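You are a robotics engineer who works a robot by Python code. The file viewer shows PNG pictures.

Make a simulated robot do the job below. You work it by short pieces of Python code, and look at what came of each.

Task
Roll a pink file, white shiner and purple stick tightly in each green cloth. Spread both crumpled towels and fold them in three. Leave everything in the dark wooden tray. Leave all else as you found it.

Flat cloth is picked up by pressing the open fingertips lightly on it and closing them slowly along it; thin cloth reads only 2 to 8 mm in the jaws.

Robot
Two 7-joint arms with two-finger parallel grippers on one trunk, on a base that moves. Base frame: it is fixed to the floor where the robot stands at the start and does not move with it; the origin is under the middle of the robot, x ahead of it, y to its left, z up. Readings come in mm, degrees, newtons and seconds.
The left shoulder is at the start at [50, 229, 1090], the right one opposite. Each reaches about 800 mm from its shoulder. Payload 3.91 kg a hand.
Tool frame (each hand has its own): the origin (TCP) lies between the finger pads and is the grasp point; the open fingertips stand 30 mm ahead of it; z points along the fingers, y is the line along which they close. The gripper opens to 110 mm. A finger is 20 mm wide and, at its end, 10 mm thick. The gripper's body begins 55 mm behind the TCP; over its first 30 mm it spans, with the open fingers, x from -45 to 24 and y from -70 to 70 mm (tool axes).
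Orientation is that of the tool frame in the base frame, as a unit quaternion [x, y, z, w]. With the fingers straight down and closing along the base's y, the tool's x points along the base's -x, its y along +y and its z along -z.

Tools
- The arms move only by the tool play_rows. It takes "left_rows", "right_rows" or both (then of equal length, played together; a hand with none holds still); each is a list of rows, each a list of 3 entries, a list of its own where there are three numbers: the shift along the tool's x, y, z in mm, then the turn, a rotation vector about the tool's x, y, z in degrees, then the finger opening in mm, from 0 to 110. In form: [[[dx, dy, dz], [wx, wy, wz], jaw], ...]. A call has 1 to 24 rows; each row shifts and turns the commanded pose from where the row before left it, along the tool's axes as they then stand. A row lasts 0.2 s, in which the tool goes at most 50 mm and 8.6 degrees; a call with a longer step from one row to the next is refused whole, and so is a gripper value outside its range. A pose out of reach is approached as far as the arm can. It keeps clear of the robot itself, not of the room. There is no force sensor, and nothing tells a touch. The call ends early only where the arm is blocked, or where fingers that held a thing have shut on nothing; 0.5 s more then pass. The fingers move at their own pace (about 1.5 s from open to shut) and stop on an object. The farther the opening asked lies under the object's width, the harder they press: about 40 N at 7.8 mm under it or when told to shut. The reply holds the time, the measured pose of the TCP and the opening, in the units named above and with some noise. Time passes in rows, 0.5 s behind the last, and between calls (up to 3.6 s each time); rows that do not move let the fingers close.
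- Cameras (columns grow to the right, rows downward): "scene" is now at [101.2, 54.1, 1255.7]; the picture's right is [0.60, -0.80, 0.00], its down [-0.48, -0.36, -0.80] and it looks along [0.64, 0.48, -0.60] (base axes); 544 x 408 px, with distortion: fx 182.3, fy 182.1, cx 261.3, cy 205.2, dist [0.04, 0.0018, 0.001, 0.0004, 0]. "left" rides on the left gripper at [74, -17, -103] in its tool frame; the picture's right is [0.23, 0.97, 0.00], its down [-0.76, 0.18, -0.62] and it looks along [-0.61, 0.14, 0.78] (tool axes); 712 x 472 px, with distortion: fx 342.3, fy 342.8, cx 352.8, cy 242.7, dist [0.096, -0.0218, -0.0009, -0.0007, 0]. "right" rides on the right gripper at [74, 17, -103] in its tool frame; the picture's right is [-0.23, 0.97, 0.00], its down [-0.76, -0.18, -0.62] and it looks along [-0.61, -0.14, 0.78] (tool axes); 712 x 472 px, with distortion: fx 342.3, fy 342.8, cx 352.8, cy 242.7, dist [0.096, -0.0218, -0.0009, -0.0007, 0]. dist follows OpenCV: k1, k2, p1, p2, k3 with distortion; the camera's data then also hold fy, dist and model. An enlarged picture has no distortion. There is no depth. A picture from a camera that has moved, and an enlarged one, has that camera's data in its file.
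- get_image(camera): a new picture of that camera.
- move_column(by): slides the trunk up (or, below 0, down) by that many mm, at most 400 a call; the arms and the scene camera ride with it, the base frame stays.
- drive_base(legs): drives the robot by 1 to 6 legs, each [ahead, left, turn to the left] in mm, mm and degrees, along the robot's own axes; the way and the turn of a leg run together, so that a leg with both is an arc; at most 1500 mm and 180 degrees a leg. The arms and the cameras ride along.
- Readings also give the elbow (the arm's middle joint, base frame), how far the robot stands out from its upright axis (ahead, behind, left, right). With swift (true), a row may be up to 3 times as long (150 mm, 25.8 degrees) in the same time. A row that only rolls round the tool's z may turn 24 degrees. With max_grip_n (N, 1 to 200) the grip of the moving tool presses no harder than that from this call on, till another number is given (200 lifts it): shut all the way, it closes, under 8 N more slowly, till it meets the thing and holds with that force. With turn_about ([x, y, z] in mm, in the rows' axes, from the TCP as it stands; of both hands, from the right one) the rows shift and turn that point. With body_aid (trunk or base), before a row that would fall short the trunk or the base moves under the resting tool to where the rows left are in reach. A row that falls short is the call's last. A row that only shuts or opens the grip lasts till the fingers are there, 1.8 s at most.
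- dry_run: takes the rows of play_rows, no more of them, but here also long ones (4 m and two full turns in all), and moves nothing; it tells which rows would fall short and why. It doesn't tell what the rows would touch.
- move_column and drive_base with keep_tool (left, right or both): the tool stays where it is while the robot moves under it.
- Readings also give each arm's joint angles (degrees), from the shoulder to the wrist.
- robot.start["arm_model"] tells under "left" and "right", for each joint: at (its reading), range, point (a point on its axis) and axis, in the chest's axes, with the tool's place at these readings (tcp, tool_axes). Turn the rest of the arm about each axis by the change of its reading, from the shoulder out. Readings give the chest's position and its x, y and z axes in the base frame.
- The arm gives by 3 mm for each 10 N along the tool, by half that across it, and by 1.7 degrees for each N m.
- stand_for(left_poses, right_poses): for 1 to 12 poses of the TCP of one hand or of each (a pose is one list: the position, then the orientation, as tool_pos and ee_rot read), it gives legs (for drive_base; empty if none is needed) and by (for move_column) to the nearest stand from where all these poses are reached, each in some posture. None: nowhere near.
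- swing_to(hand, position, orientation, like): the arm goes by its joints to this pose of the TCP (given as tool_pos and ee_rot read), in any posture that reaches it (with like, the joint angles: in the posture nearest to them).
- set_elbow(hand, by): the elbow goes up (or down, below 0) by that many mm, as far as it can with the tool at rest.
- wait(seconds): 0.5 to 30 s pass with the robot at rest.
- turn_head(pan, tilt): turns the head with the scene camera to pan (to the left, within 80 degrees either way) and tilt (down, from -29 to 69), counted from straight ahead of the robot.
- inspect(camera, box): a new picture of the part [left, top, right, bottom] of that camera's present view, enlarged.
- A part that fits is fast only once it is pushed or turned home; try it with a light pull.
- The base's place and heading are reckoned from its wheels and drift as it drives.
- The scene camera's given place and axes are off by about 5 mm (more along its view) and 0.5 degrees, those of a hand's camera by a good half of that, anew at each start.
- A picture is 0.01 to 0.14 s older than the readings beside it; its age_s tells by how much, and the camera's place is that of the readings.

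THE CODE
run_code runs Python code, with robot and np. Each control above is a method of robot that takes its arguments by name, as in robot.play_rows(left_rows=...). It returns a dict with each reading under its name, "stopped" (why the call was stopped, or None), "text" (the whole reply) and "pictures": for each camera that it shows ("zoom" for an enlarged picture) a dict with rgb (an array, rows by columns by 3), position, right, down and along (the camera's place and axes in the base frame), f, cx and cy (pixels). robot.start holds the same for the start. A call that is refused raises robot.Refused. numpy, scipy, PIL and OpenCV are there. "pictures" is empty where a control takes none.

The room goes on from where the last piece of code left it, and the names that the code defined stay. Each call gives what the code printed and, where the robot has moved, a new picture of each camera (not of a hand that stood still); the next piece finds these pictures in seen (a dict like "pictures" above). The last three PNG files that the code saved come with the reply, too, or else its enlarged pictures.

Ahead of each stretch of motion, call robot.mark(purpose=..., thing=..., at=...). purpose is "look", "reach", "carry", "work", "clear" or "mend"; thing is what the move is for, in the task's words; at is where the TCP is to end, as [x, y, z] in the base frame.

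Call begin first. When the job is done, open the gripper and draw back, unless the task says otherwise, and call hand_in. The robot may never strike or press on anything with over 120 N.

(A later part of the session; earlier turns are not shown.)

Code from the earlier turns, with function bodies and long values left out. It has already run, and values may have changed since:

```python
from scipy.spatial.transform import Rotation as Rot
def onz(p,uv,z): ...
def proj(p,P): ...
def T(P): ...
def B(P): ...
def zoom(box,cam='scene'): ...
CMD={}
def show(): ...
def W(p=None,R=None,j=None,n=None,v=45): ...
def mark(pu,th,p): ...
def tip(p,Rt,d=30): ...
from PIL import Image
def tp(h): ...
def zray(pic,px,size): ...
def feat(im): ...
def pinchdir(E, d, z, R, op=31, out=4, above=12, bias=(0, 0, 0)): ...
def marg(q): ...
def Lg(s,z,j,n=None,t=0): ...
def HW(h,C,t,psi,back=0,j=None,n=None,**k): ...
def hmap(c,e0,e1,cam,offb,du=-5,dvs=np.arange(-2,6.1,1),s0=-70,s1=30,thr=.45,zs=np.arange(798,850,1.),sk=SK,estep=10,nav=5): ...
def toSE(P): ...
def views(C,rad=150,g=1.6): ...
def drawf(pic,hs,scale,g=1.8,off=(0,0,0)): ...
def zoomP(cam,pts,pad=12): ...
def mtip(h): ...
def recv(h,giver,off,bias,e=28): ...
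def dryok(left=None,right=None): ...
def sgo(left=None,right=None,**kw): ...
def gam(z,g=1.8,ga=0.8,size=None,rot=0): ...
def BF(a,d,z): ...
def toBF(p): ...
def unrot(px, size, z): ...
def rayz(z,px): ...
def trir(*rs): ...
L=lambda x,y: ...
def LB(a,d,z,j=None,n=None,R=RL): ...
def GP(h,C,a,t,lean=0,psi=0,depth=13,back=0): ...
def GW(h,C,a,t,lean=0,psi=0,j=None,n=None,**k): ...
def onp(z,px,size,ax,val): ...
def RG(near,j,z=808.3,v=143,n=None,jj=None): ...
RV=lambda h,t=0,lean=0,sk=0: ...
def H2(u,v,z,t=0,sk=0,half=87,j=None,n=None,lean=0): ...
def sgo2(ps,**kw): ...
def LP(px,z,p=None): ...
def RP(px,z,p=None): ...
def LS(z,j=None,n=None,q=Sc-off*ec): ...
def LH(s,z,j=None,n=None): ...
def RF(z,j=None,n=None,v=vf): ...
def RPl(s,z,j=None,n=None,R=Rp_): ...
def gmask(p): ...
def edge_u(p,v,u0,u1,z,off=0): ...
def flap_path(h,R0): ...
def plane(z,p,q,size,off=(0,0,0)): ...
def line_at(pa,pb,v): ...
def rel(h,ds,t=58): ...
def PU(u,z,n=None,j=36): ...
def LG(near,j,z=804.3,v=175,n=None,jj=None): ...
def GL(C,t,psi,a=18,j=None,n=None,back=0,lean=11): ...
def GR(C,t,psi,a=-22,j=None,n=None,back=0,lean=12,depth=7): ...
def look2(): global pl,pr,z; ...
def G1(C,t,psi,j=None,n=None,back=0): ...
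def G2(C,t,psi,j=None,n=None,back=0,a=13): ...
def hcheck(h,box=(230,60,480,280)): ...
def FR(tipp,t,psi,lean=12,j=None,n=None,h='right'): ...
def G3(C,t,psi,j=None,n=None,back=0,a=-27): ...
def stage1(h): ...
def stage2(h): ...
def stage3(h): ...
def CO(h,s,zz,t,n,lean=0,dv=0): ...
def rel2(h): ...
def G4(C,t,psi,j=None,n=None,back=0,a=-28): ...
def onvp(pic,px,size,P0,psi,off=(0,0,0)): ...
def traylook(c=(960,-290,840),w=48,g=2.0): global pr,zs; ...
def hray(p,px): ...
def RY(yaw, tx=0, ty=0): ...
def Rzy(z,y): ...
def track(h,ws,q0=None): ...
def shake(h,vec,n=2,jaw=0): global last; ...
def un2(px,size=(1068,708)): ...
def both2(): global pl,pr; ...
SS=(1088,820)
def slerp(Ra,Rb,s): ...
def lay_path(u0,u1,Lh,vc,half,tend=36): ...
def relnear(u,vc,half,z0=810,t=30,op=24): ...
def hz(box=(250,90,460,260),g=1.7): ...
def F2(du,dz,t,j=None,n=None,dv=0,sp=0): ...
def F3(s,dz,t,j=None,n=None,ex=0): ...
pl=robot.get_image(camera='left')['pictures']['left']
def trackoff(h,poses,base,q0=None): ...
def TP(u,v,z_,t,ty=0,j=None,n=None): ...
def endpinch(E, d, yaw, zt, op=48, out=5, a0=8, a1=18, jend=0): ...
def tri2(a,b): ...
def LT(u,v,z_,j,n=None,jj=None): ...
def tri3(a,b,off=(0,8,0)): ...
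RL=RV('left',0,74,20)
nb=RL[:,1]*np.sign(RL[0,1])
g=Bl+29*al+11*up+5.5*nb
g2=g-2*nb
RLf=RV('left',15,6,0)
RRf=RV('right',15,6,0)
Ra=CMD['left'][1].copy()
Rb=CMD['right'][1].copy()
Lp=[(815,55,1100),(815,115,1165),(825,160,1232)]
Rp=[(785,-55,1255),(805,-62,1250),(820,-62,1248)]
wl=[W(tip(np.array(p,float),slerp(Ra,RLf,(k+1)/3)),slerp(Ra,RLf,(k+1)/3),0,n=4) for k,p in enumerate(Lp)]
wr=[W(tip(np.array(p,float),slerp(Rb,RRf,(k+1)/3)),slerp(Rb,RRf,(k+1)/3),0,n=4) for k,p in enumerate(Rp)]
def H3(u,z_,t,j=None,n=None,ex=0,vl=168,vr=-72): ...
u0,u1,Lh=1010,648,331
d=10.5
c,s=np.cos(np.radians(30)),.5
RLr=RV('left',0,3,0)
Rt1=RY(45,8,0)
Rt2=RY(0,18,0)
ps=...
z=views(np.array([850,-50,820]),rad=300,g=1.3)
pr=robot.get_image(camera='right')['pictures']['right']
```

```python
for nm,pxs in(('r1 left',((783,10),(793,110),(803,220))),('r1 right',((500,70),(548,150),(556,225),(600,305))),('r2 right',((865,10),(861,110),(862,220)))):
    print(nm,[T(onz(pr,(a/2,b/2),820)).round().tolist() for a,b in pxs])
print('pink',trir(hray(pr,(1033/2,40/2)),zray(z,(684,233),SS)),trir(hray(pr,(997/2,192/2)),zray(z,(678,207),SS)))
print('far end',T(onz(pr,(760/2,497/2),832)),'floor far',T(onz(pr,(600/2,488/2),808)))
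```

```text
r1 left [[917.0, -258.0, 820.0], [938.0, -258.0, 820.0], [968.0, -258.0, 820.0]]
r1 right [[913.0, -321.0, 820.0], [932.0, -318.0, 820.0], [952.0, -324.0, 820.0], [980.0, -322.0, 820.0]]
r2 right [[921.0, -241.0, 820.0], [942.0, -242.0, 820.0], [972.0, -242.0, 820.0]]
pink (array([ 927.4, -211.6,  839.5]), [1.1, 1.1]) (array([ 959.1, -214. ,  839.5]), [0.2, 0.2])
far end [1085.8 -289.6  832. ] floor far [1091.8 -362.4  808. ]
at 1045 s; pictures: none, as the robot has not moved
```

```python
Rt2=RY(0,14,0)
def RP_(u,v,z_,j=None,n=None,R=Rt2): return W(tip(np.array([u,v,z_],float),R),R,j,n=n)
ws=[RP_(958,-292.5,850,76,2),RP_(963,-292.5,825,76,2),RP_(964,-292.5,813.5,76,1),RP_(964,-292,813.5,64,1),RP_(964,-291,813.5,52,1),RP_(964,-291,813.5,42,1),W(j=0,n=1),W(n=4)]
mark('reach','green cloth',[964,-291,814])
sgo(right=ws,max_grip_n=6);show()
traylook((960,-270,840),w=40,g=2.0)
```

```text
left [899.5 217.3 935.4] ypr [-89.8   3.1   0. ] gap 37.7 err [-0.5  0.8  0.4] q [  91.   37. -103.   83.   94.  -75.  -44.] elb [ 685.  427. 1190.]
right [ 955.4 -290.6  842.2] ypr [ 0.  14.2  0.3] gap 29.1 err [-1.4  0.4 -0.4] q [ 75.  43. -96.  68.  79. -58.  28.] elb [ 645. -395. 1127.]
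t 1050.1 stopped None chest [ 368.7   33.7 1190.7]
at 1051 s; pictures: scene, right, b.png, a.png
```

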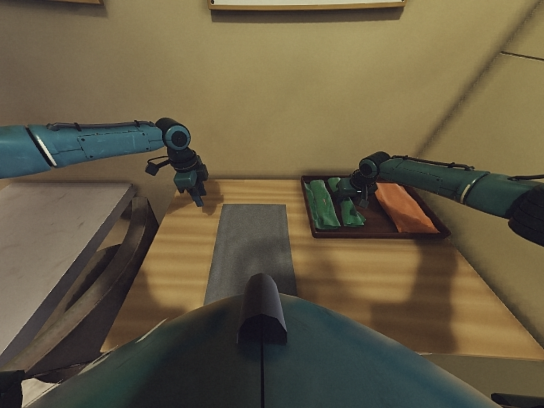

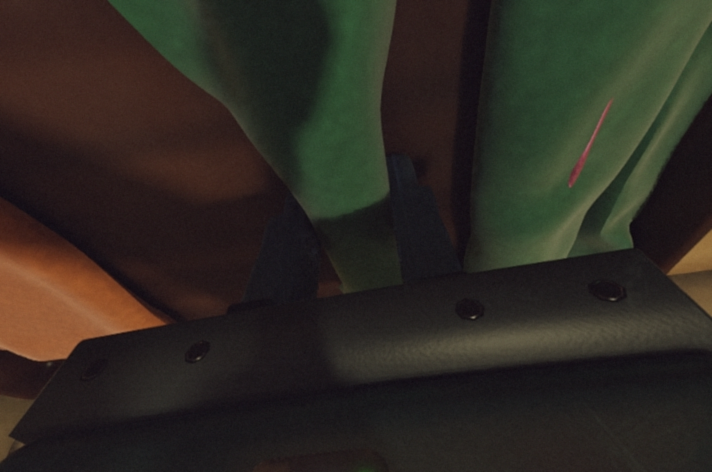

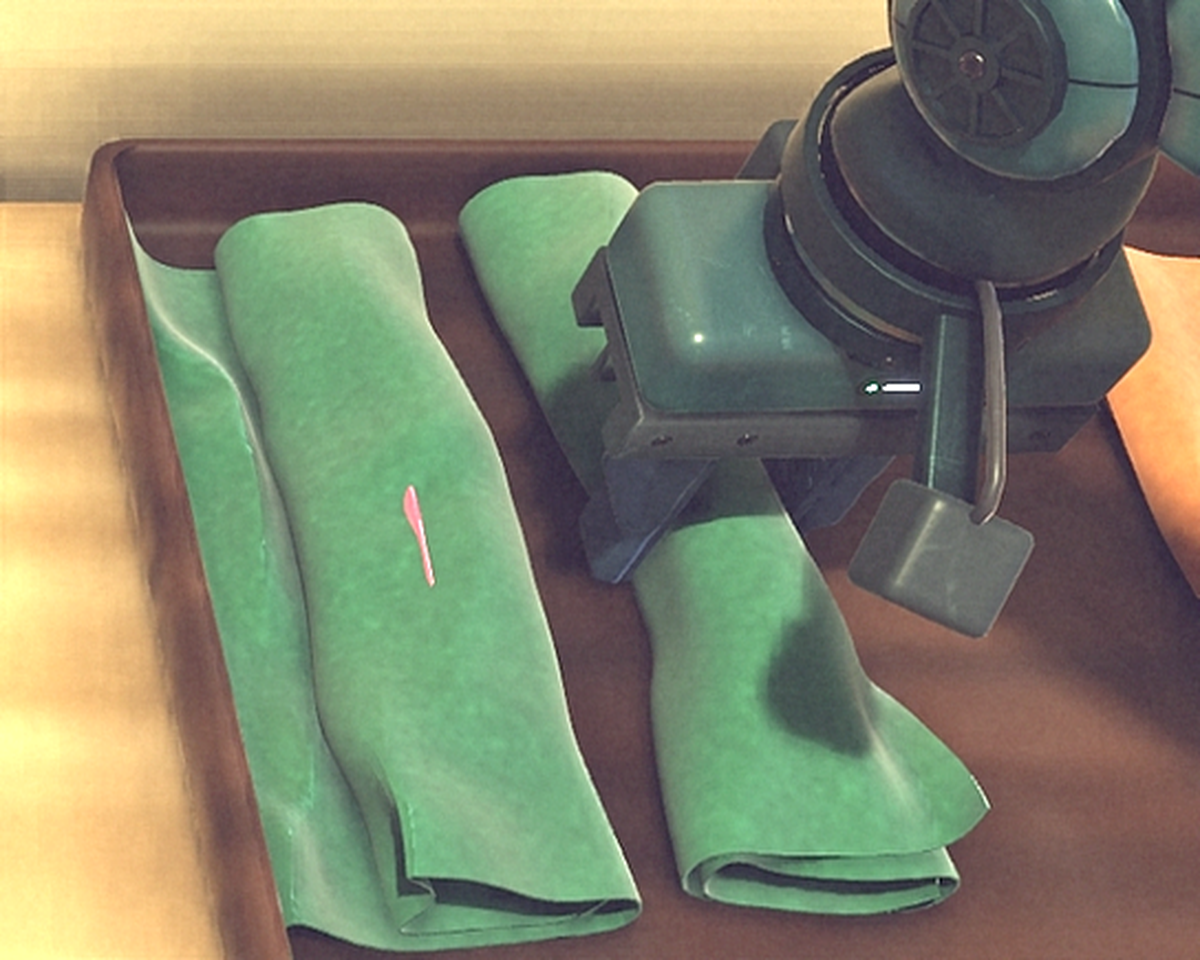

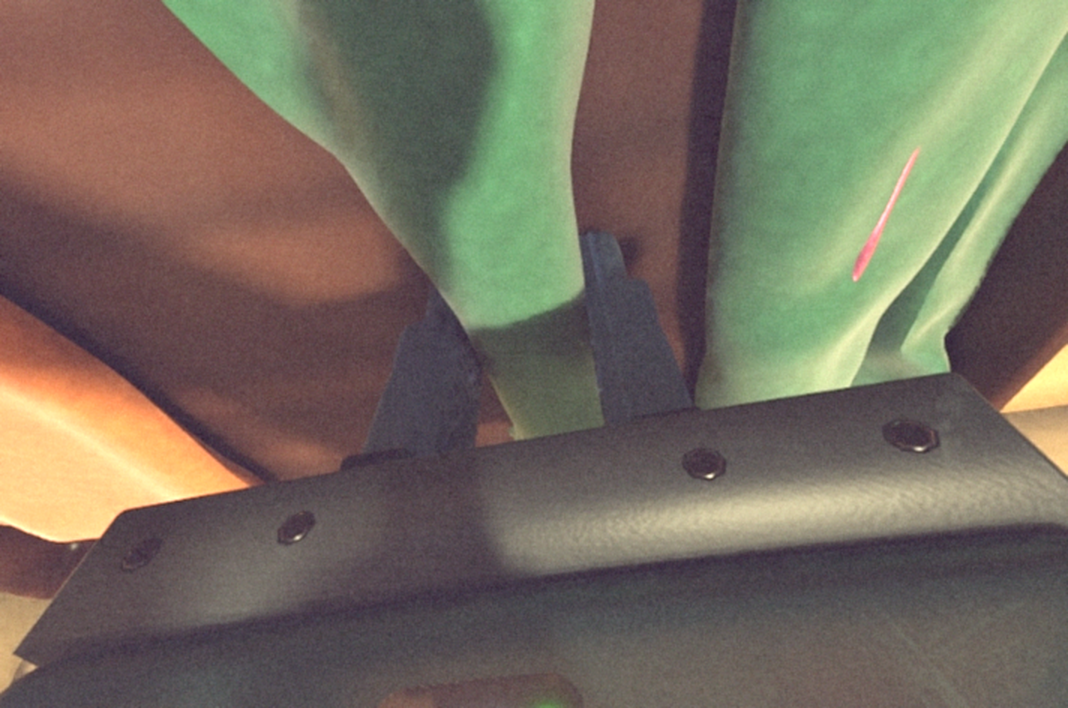

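```python
Rz=lambda a:Rot.from_euler('z',a,degrees=True).as_matrix()
ws=[RP_(960,-291,850,0,2),RP_(950,-270,885,0,2),RP_(905,-110,885,0,6,Rz(50)@Rt2),RP_(882,30,862,0,5,Rz(90)@Rt2),RP_(880,55,830,0,2,Rz(90)@Rt2),RP_(880,55,813.5,0,2,Rz(90)@Rt2)]
track('right',ws)
mark('carry','green cloth',[880,55,814])
sgo(right=ws);show()
z=views(np.array([860,50,820]),rad=170,g=1.6)
```

```text
right [ 953. -291.  879.] [ 79.  45. -96.  72.  79. -62.  30.] err 0.0 elb [ 640. -405. 1144.]
right [ 943. -270.  914.] [ 83.  46. -95.  79.  79. -67.  35.] err 0.0 elb [ 638. -410. 1159.]
right [ 900. -116.  914.] [ 82.  36. -95.  88.  84. -66.   1.] err 0.0 elb [ 671. -368. 1153.]
right [882.  23. 891.] [ 79.  16. -95.  74.  89. -68. -33.] err 0.0 elb [ 712. -265. 1131.]
right [880.  48. 859.] [ 76.  11. -96.  69.  88. -65. -34.] err 0.0 elb [ 713. -238. 1114.]
right [880.  48. 843.] [ 74.  10. -97.  67.  87. -64. -34.] err 0.0 elb [ 711. -234. 1105.]
left [899.3 217.3 935.4] ypr [-89.8   3.1   0. ] gap 37.7 err [-0.7  0.7  0.4] q [  91.   37. -104.   83.   94.  -75.  -44.] elb [ 685.  427. 1191.]
right [880.4  48.8 845.9] ypr [90.2 14.5 -0.5] gap 26.0 err [0.4 1.1 3.3] q [ 75.  10. -97.  67.  88. -63. -34.] elb [ 712. -236. 1108.]
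t 1055.9 stopped None chest [ 368.2   33.6 1191.8]
at 1056 s; pictures: scene, right, b.png, a.png
```

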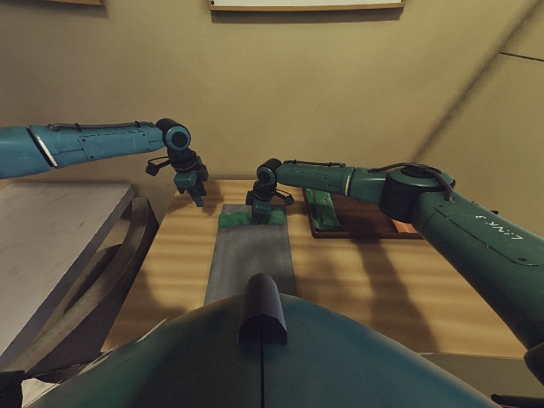

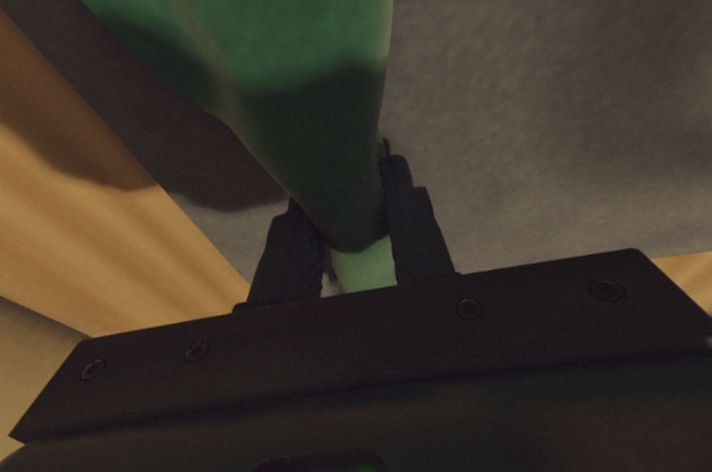

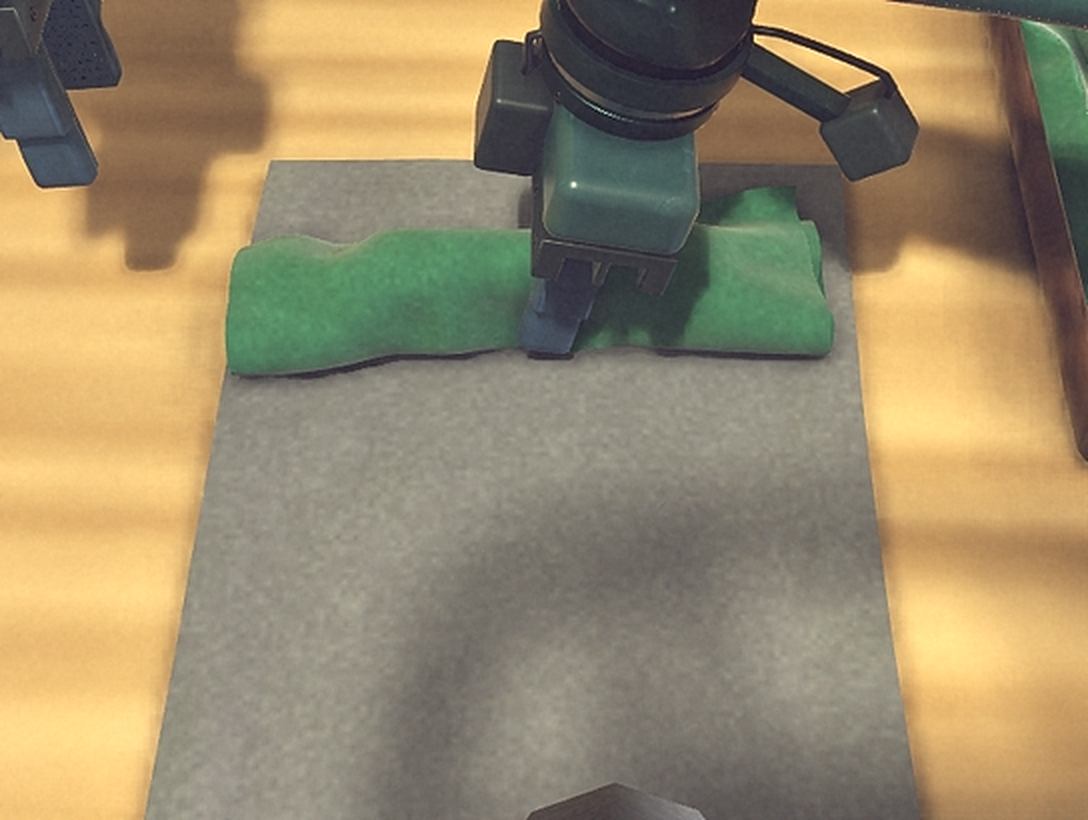

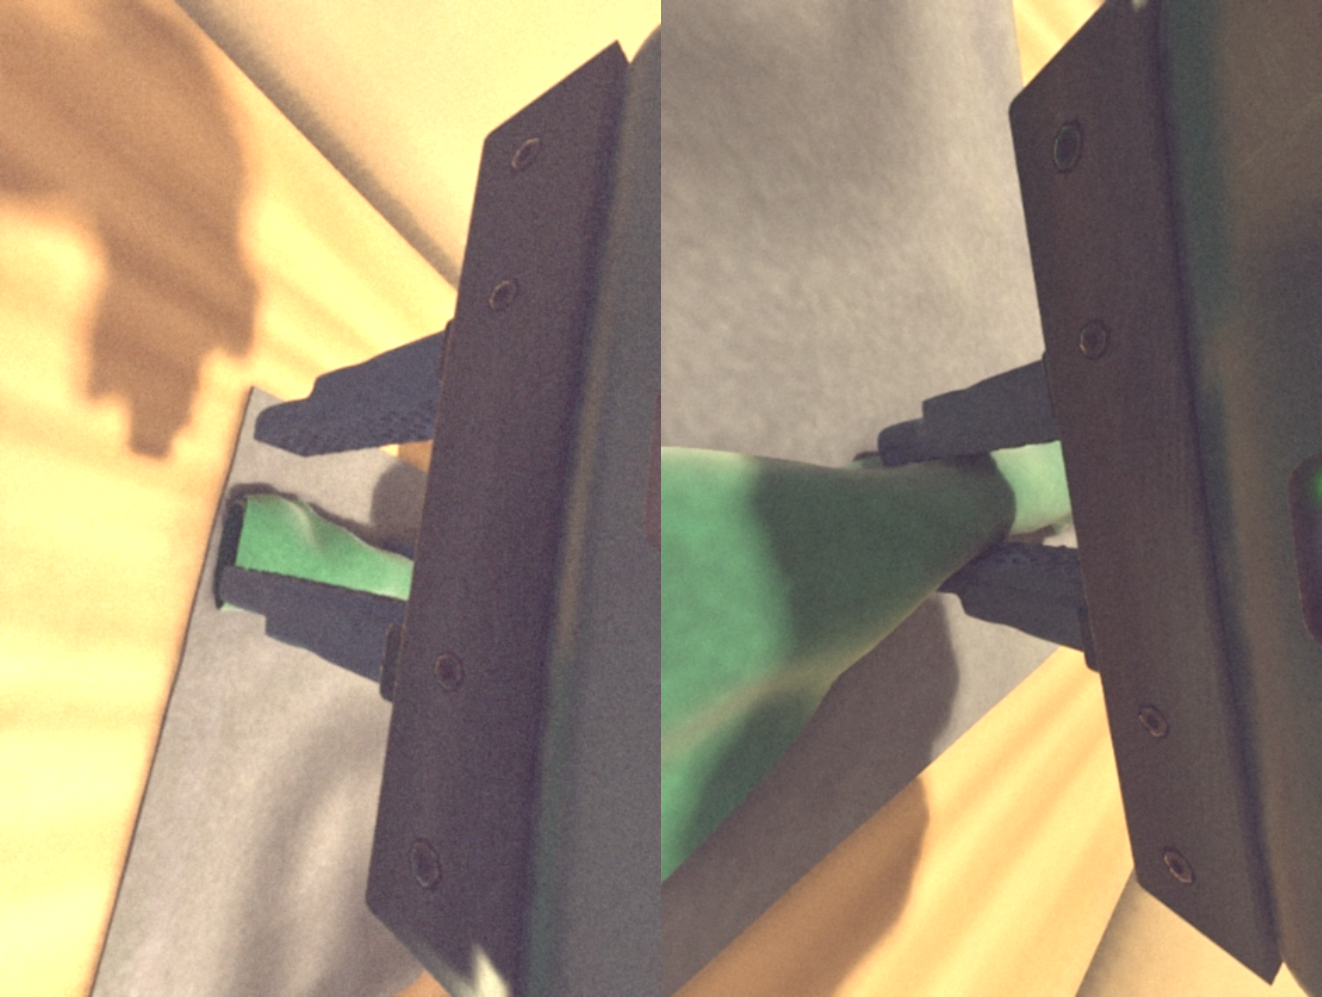

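```python
R9=Rz(90)@Rt2;RLp=RV('left',-3,0,0);RRp=RV('right',-3,0,0)
wr=[RP_(880,55,818,40,1,R9),RP_(880,55,822,60,2,R9),RP_(882,48,868,60,2,R9),W(tip(np.array([950,-56,858.]),RRp),RRp,38)]
wl=[W(n=1),W(n=1),W(n=1),W(tip(np.array([960,162,855.]),RLp),RLp,38)]
mark('reach','grey towel',[950,-56,858])
sgo(left=wl,right=wr);show()
z=views(np.array([860,50,820]),rad=170,g=1.6);both2()
```

```text
left [961.  162.7 885.1] ypr [-89.7  -0.2  -3.2] gap 37.7 err [-0.5  0.7  0.1] q [  83.   15. -103.   50.   96.  -78.  -54.] elb [ 725.  317. 1152.]
right [951.1 -55.6 887.3] ypr [90.2 -0.   3.3] gap 41.9 err [-0.4  0.4 -0.7] q [ 81.   8. -98.  47.  92. -80. -52.] elb [ 721. -223. 1142.]
t 1058.2 stopped None chest [ 368.9   33.7 1191.5]
at 1058 s; pictures: scene, right, left, b.png, a.png
```

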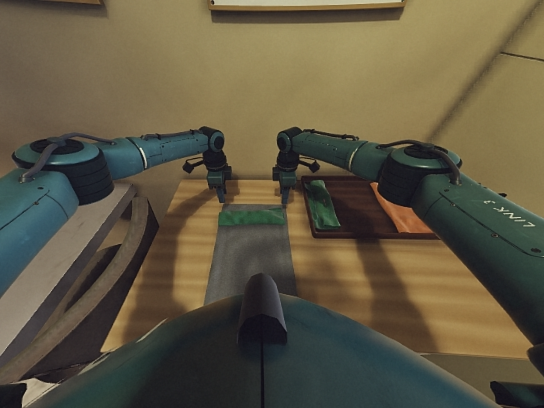

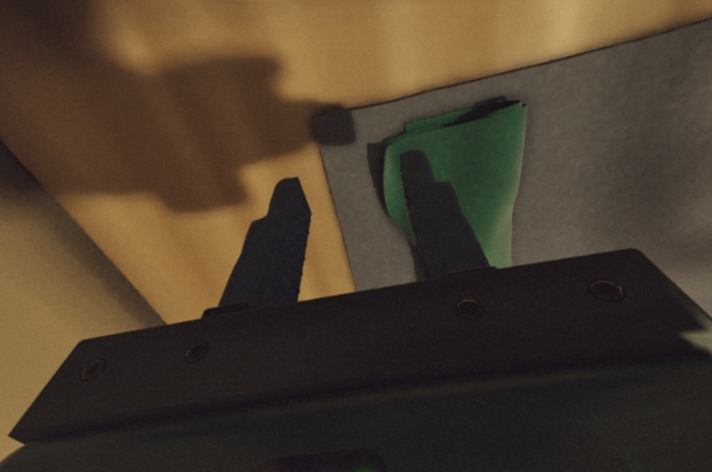

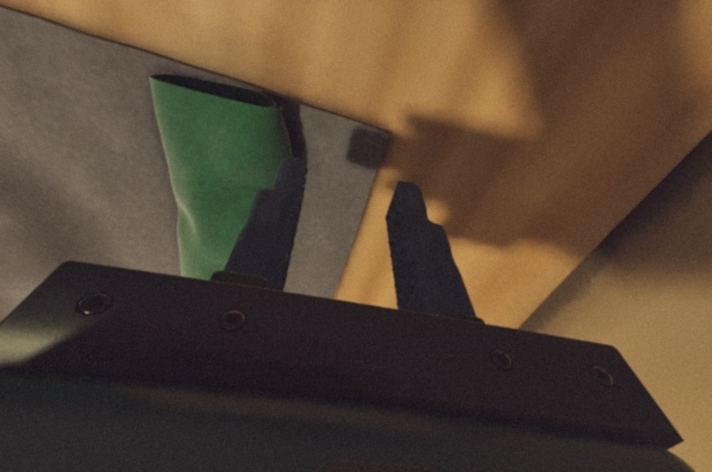

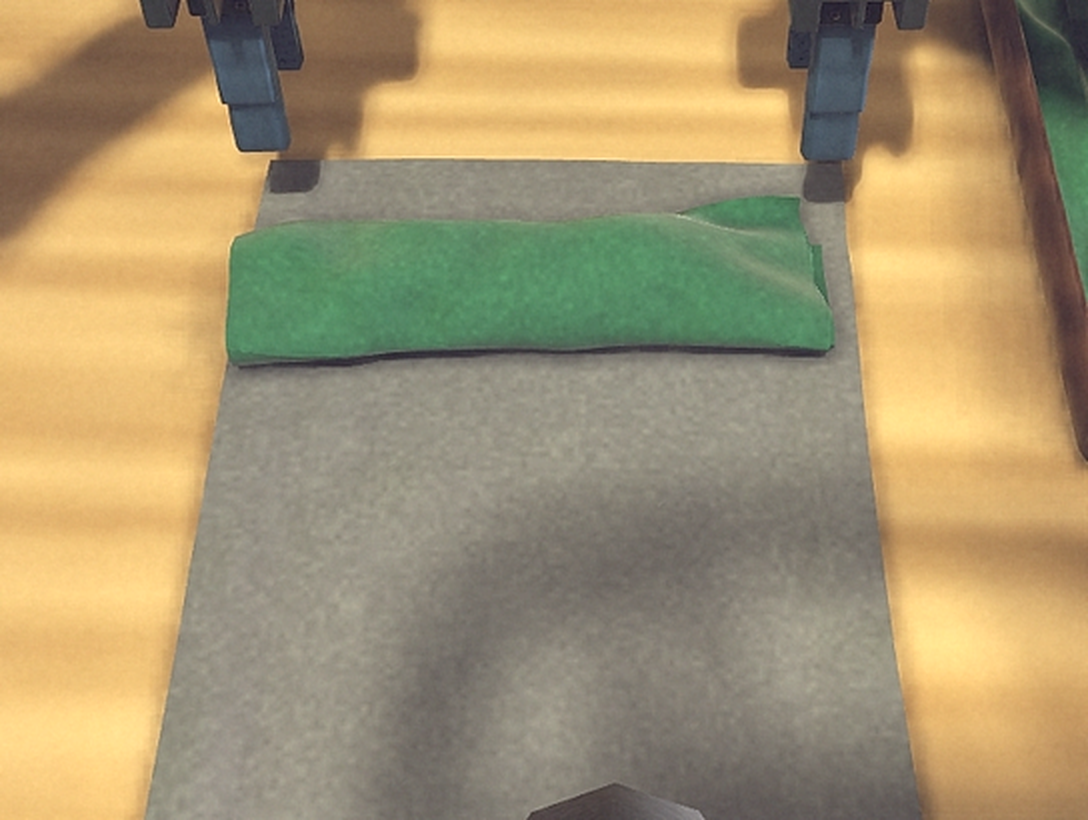

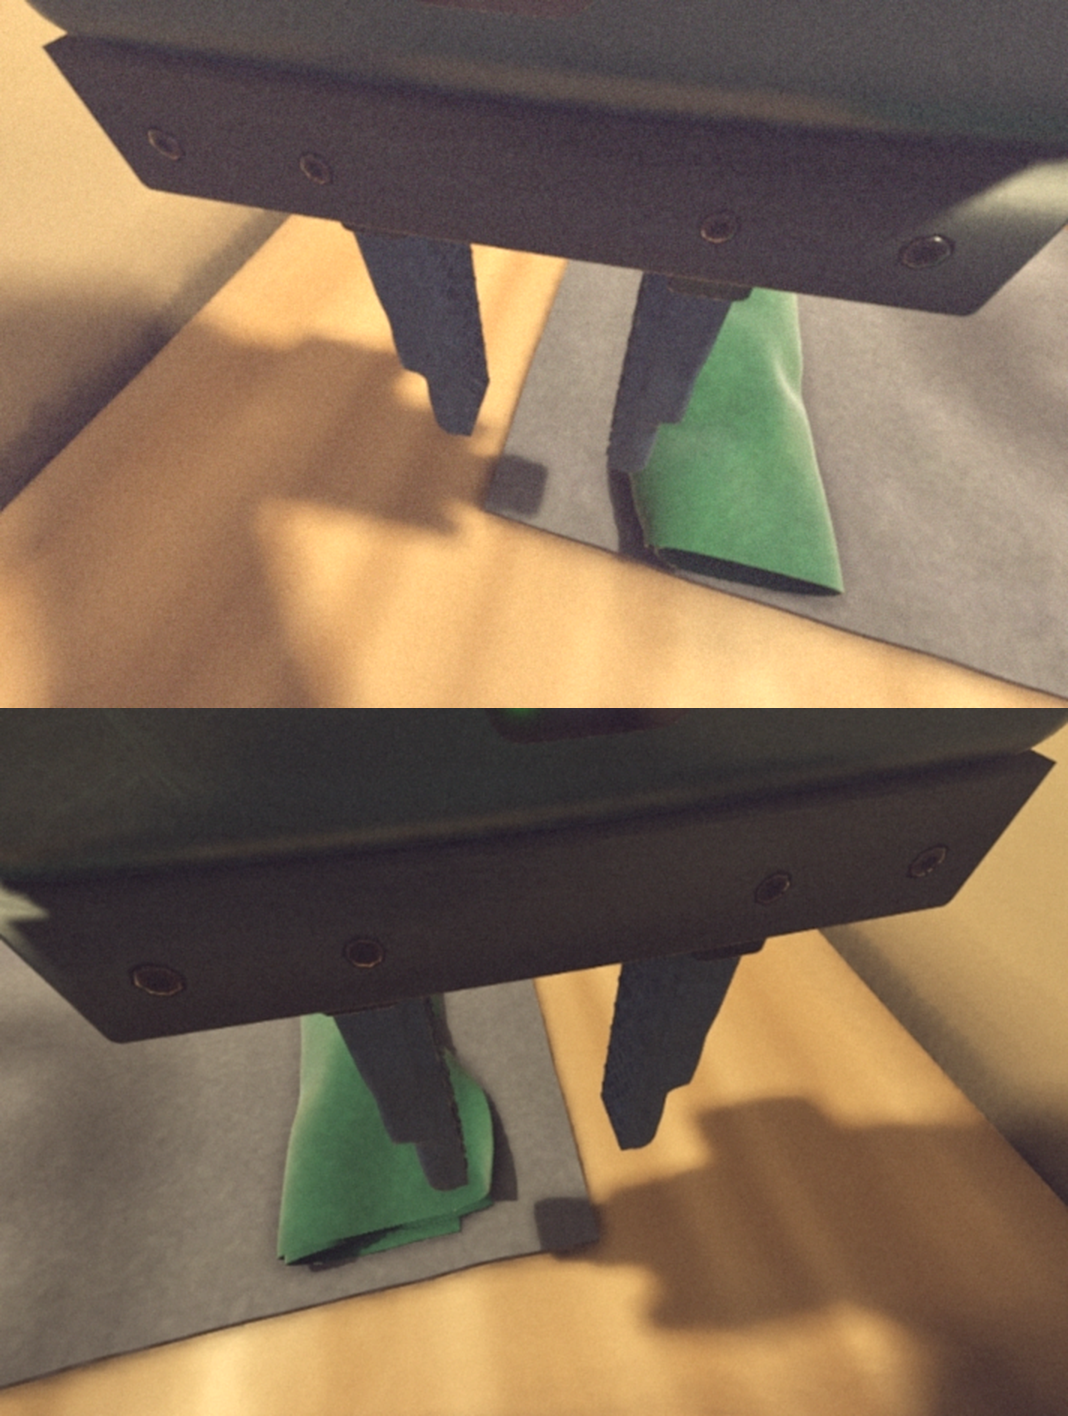

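```python
CL=T(onz(pl,(390,133),803));CR=T(onz(pr,(311,116),807));print(CL,CR,'flare',T(onz(pr,(384,143),822)),'front',T(onz(pr,(527,104),812)),T(onz(pl,(150,77),810)),T(onz(pl,(280,108),815)))
wl=pinchdir((CL[0],CL[1]-14),(1,0),798.6,RLp,op=35,above=14);wr=pinchdir((CR[0],CR[1]+13),(1,0),802.2,RRp,op=35,above=14)
mark('reach','grey towel',[CR[0]-30,CR[1]+13,803])
sgo(left=wl,right=wr,max_grip_n=15);show();hz((200,60,560,280))
```

```text
[975.5 173.6 803. ] [964.3 -74.4 807. ] flare [930.5 -57.4 822. ] front [856.8 -54.1 812. ] [856.4 171.3 810. ] [918.4 175.7 815. ]
left [948.2 159.7 831.5] ypr [-89.9  -0.1  -2.8] gap 4.7 err [-0.8  0.1  2.9] q [  78.   14. -105.   49.   94.  -72.  -54.] elb [ 722.  313. 1125.]
right [936.5 -60.5 834.1] ypr [89.8  0.1  2.8] gap 4.2 err [-1.3  1.   1.9] q [  76.    9. -100.   48.   90.  -74.  -51.] elb [ 714. -228. 1117.]
t 1061.3 stopped None chest [ 367.9   33.6 1192.7]
at 1061 s; pictures: scene, right, left, a.png
```

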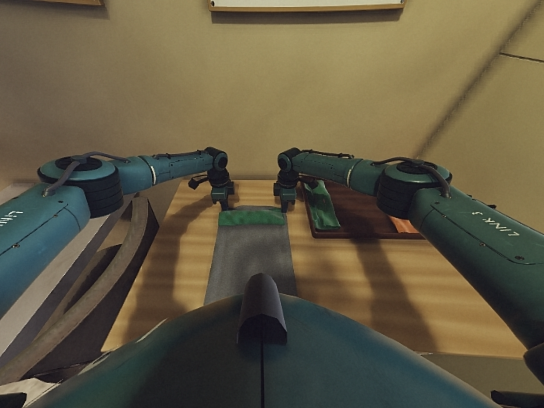

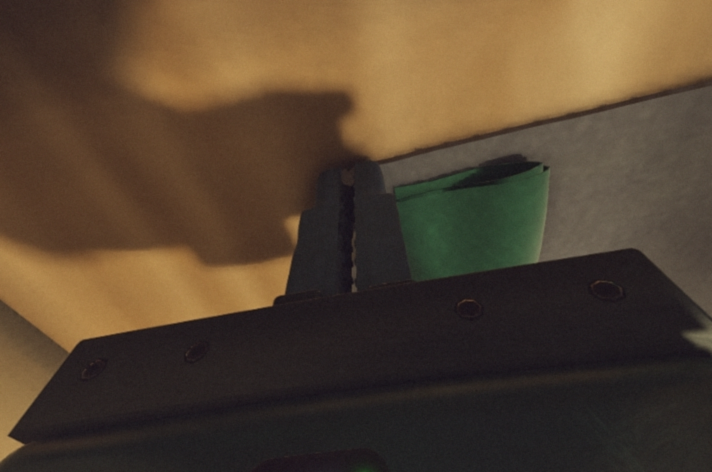

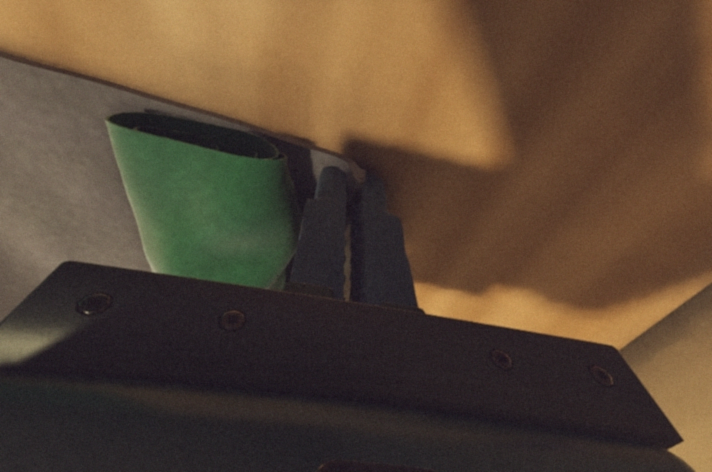

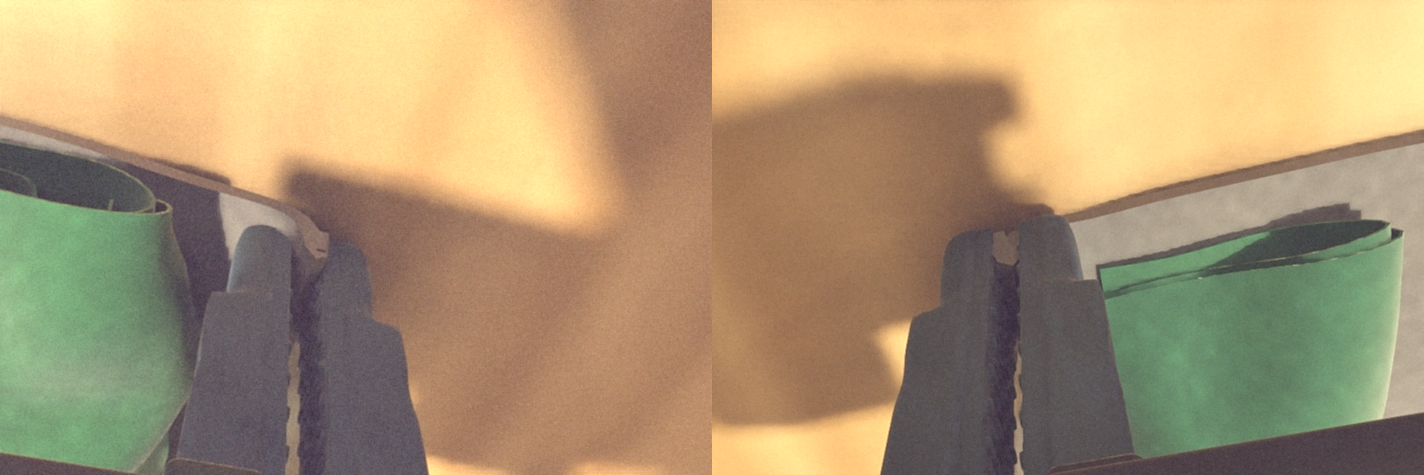

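```python
pL0=tp('left');pR0=tp('right');print(pL0,pR0)
def SL(l,phi=100,n=None,t=None,r=18):
    ph=np.radians(phi);ex=r*(2*np.tan(ph/2)-ph)*min(1,l/60)
    du=-l+(l+ex)*np.cos(ph);dz=(l+ex)*np.sin(ph)
    t=min(phi-90,10) if t is None else t
    return F2(du,dz,t,0,n,dv=min(l,250)*0.0)
def slv():
    global z,pl,pr
    p=robot.get_image(camera='scene')['pictures']['scene'];c=(tp('left')+tp('right'))/2
    uv=proj(p,[B(np.array([c[0]+a,c[1]+b,zz])) for a,zz in((-75,800),(60,860)) for b in(-150,150)])
    z=zoom([*np.maximum(uv.min(0),0),*np.minimum(uv.max(0),[544,408])]);gam(z,1.7,0.85,size=(1088,820)).save('b.png')
    ims=[]
    for h,s in(('left',1),('right',-1)):
        p=robot.get_image(camera=h)['pictures'][h];e=tp(h);q=proj(p,[B([e[0]-10,e[1]-s*10,820])])[0]
        w=342*62/np.linalg.norm(T(p['position'])-[e[0],e[1],820])
        ims.append(np.array(gam(zoom([max(q[0]-w,0),max(q[1]-w*.66,0),min(q[0]+w,712),min(max(q[1]+w*.66,w*1.3),472)],h),2.0,0.75,size=(712,475))))
    Image.fromarray(np.hstack(ims)).save('a.png')
ps=[SL(20,60,2,-2),SL(45,75,2,0),SL(70,90,3,3),SL(95,100,3,6),SL(120,102,3,8)]
mark('work','green cloth',pR0+[-145,0,130])
sgo2(ps);show();slv()
```

```text
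[947.4 159.6 798.6] [936.2 -61.4 802.2]
left [795.1 160.4 957.9] ypr [-89.9   0.1   7.7] gap 4.7 err [-0.6  0.7  0.1] q [  96.   39. -106.  114.   82.  -75.  -12.] elb [ 677.  439. 1215.]
right [783.9 -61.5 960.4] ypr [89.8  0.  -7.7] gap 4.4 err [-0.6 -0.  -1. ] q [  92.   32. -100.  113.   80.  -79.   -9.] elb [ 686. -349. 1198.]
t 1064.4 stopped None chest [ 369.1   33.4 1191.9]
at 1065 s; pictures: scene, right, left, b.png, a.png
```

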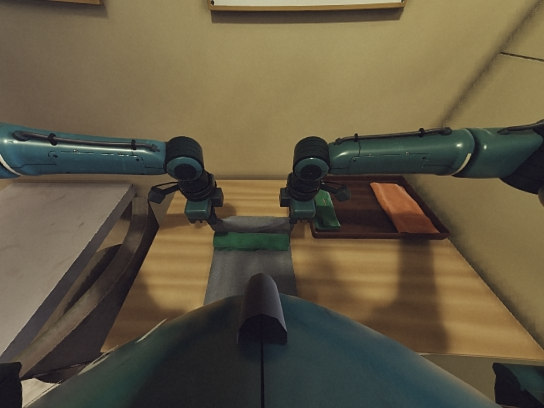

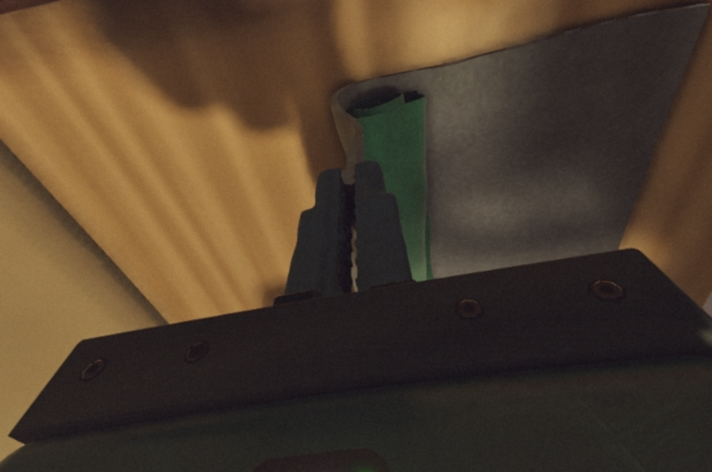

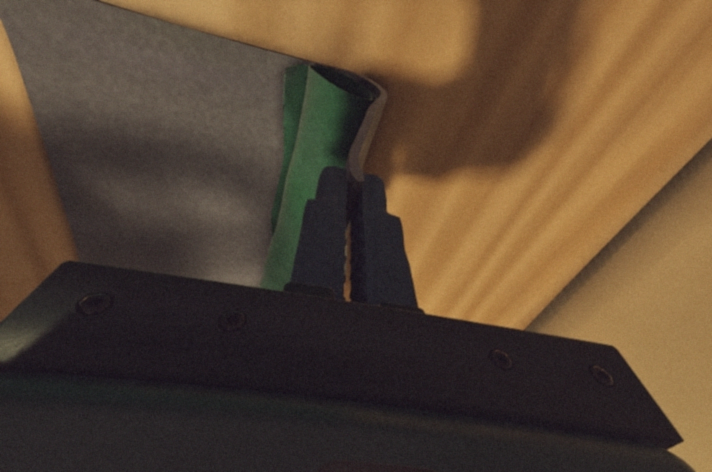

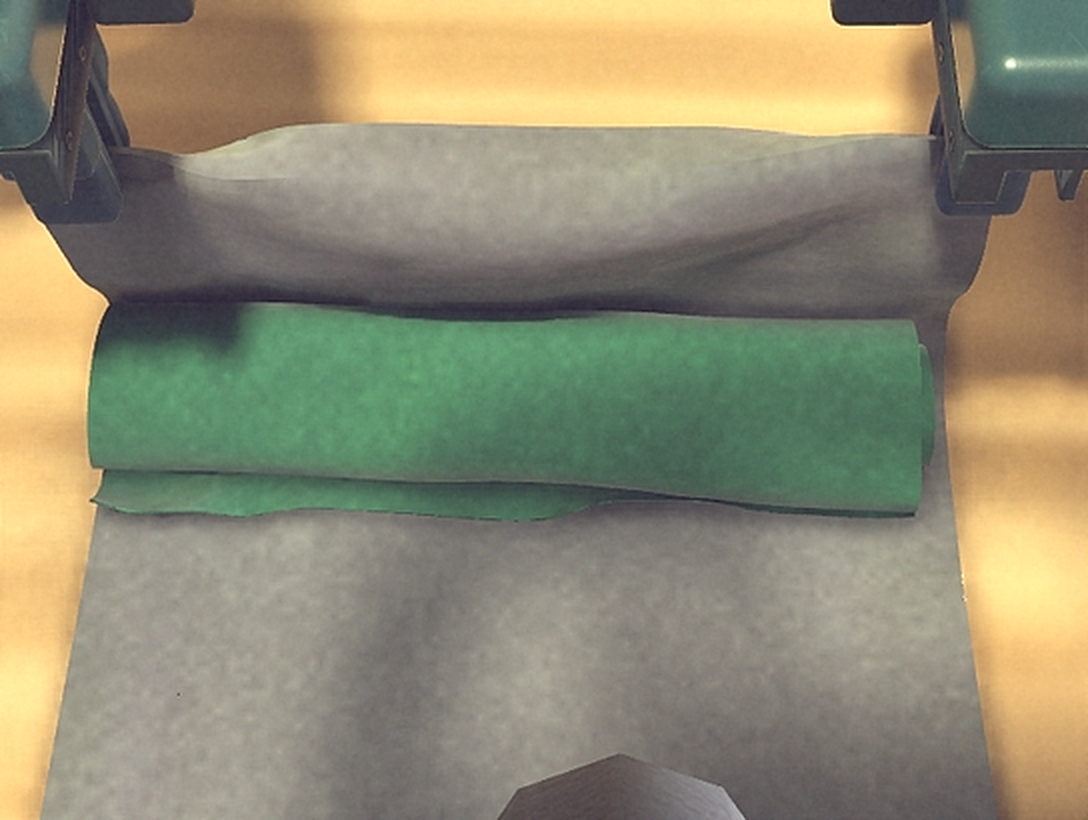

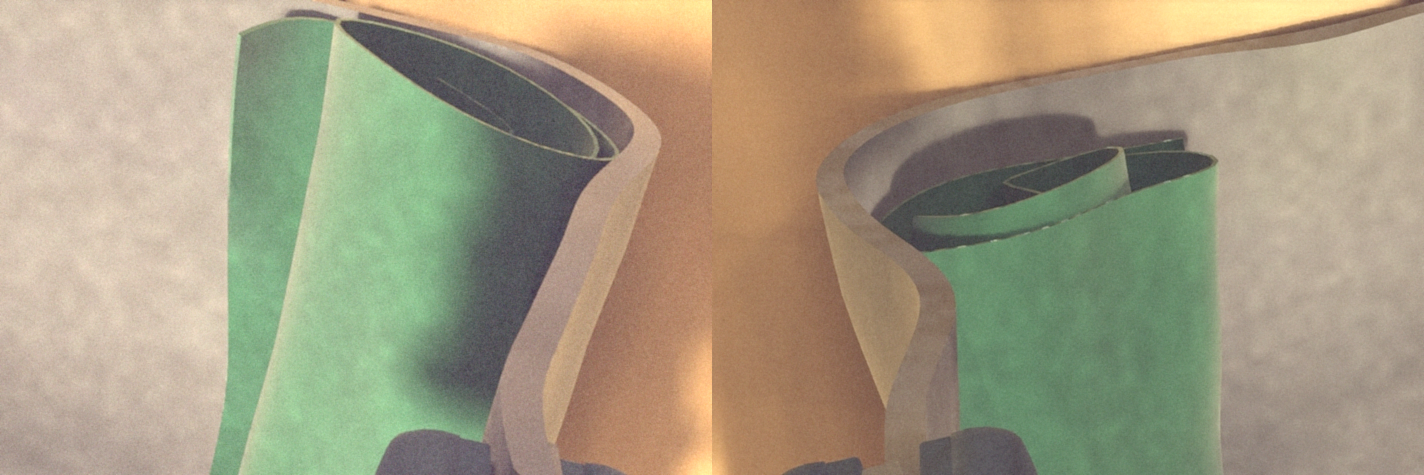

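```python
show()
SS=(1088,820)
for x,yb,yf,yt in((110,303,467,505),(500,320,480,518),(900,320,512,517)):
    print('back',onp(z,(x,yb),SS,2,838).round(),'front',onp(z,(x,yf),SS,2,818).round(),'tail',onp(z,(x,yt),SS,2,808).round())
pr=robot.get_image(camera='right')['pictures']['right'];pl=robot.get_image(camera='left')['pictures']['left']
print('near corner R',T(onz(pr,(705,4),807)).round(),'near edge L',T(onz(pl,(40,160),803)).round())
```

```text
left [795.1 160.4 957.9] ypr [-89.9   0.1   7.7] gap 4.7 err [-0.6  0.7  0.1] q [  96.   39. -106.  114.   82.  -75.  -12.] elb [ 677.  439. 1215.]
right [783.9 -61.5 960.4] ypr [89.8  0.  -7.7] gap 4.4 err [-0.6 -0.  -1. ] q [  92.   32. -100.  113.   80.  -79.   -9.] elb [ 686. -349. 1198.]
t 1064.4 stopped None chest [ 369.1   33.4 1191.9]
back [818. 178. 838.] front [775. 175. 818.] tail [768. 176. 808.]
back [810.  63. 838.] front [769.  63. 818.] tail [762.  63. 808.]
back [808. -54. 838.] front [757. -51. 818.] tail [761. -52. 808.]
near corner R [611. -68. 807.] near edge L [614.  77. 803.]
at 1065 s; pictures: none, as the robot has not moved
```

```python
ps=[SL(145,100,3,5),SL(170,98,3,2),SL(195,97,3,0)]
track('left',[p[0] for p in ps+[SL(240,95,3,-4),SL(285,93,3,-8)]])
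mark('work','green cloth',pR0+[-220,0,205])
sgo2(ps);show();slv()
```

```text
left [773. 160. 983.] [  99.   40. -104.  118.   87.  -78.  -12.] err 0.0 elb [ 672.  443. 1226.]
left [ 751.  160. 1007.] [ 102.   41. -102.  120.   93.  -82.  -11.] err 0.0 elb [ 667.  448. 1238.]
left [ 727.  160. 1032.] [ 104.   42. -100.  124.   99.  -84.   -9.] err 0.0 elb [ 662.  452. 1249.]
left [ 688.  160. 1077.] [109.  43. -95. 128. 110. -89.  -6.] err 0.0 elb [ 652.  456. 1270.]
left [ 651.  160. 1122.] [115.  44. -90. 129. 123. -92.  -3.] err 0.0 elb [ 642.  458. 1291.]
left [ 726.7  160.  1033.3] ypr [-89.8  -0.3  -0. ] gap 4.7 err [-0.7  0.4  1. ] q [ 105.   42. -100.  124.   99.  -84.   -9.] elb [ 662.  451. 1251.]
right [ 715.4  -61.1 1035.4] ypr [89.8 -0.1  0.1] gap 4.7 err [-0.8  0.3 -0.5] q [ 99.  34. -93. 122.  98. -88.  -4.] elb [ 676. -359. 1234.]
t 1067.3 stopped None chest [ 369.    33.5 1192.2]
at 1068 s; pictures: scene, right, left, b.png, a.png
```

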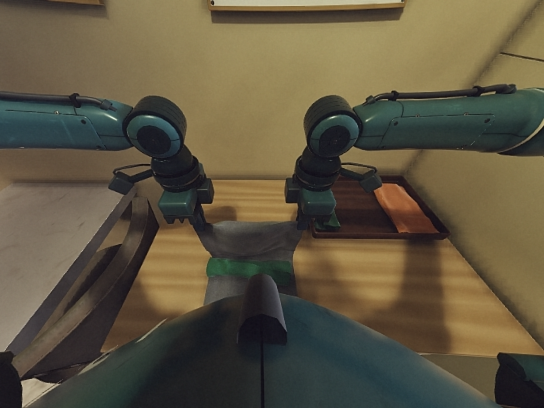

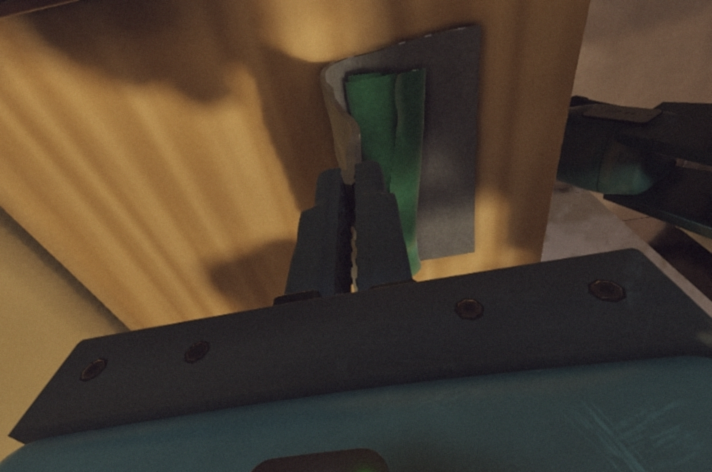

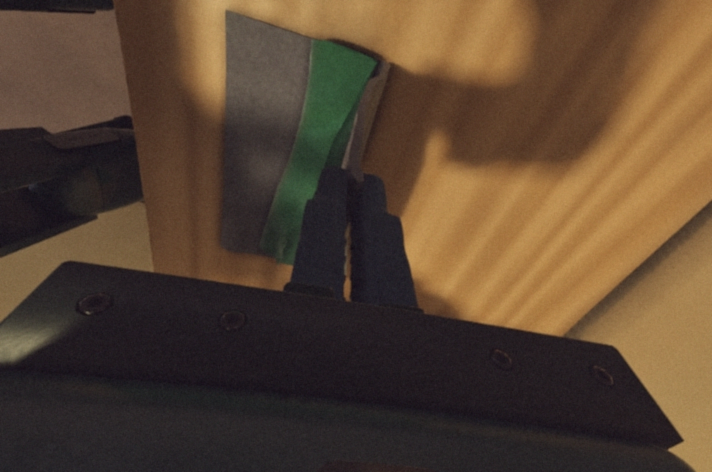

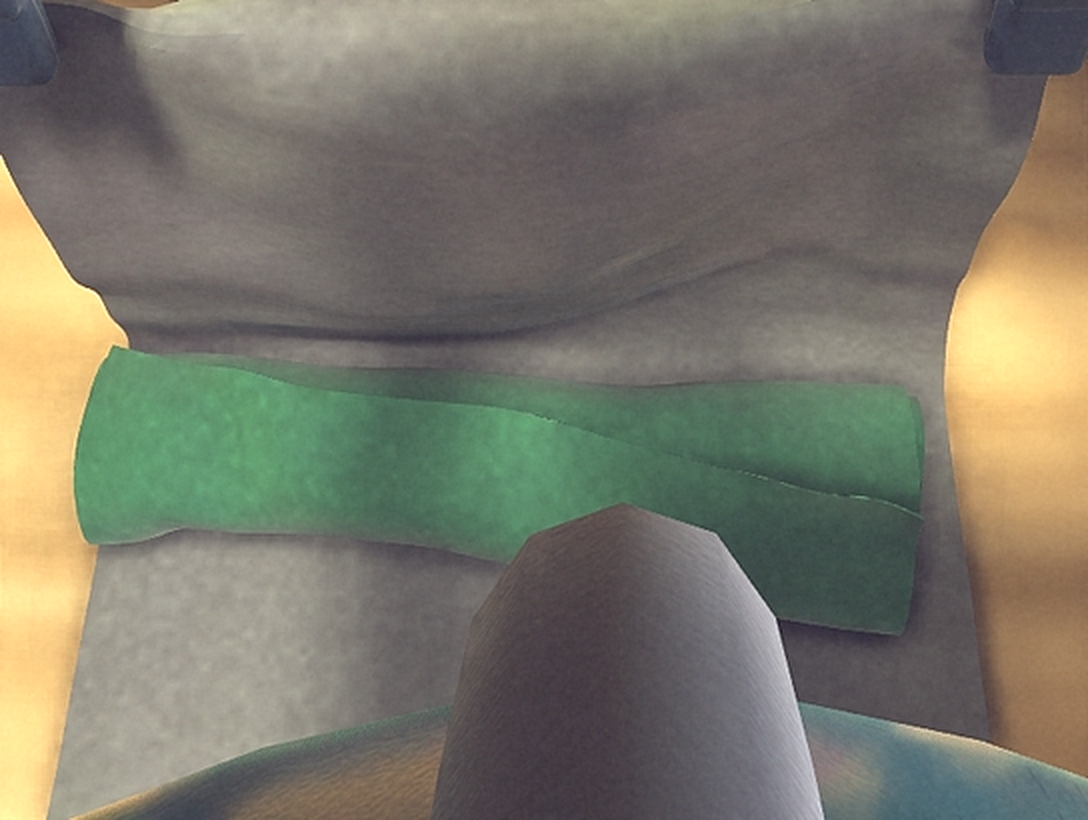

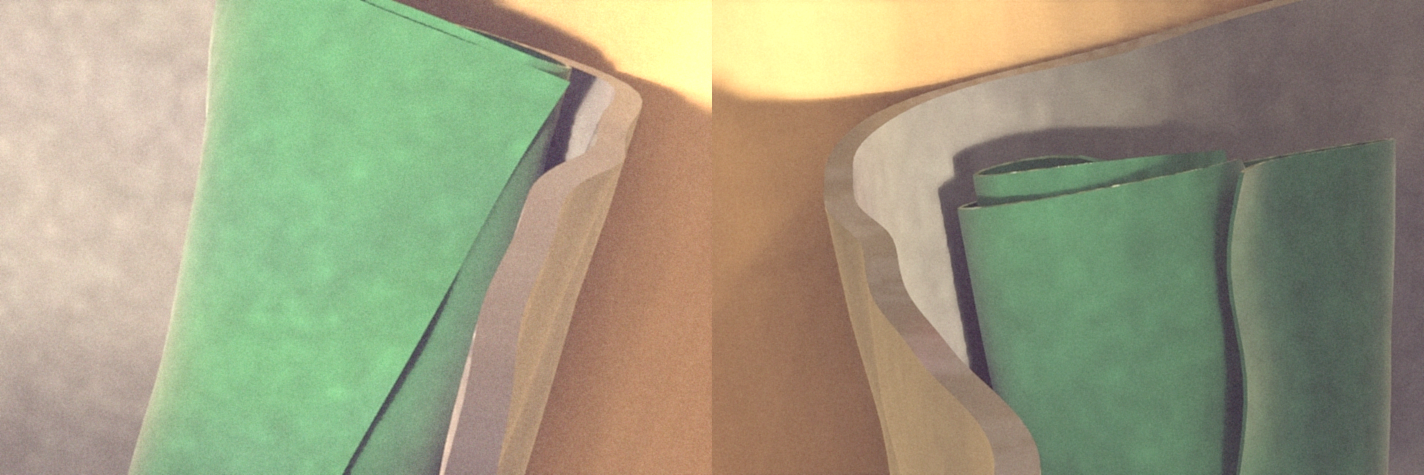

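```python
ps=[SL(210,96,2,-1),SL(228,96,3,-3)]
sgo2(ps);show();slv()
def hv(box=(270,0,500,300),g=2.2):
    ims=[np.array(gam(zoom(b,h),g,0.75,size=(712,475))) for h,b in(('left',(140,0,470,220)),('right',(250,0,580,220)))]
    Image.fromarray(np.hstack(ims)).resize((1600,534),Image.LANCZOS).save('a.png')
hv()
```

```text
left [ 695.8  160.4 1065.4] ypr [-89.7   0.1  -3. ] gap 4.7 err [-0.3  0.8  0.3] q [109.  43. -97. 127. 108. -87.  -6.] elb [ 653.  456. 1268.]
right [ 684.8  -61.4 1067.6] ypr [89.8 -0.2  3.1] gap 4.7 err [-0.1  0.  -1.1] q [103.  35. -90. 125. 106. -90.  -0.] elb [ 672. -361. 1253.]
t 1070.2 stopped None chest [ 369.2   33.6 1192.6]
at 1071 s; pictures: scene, right, left, b.png, a.png
```

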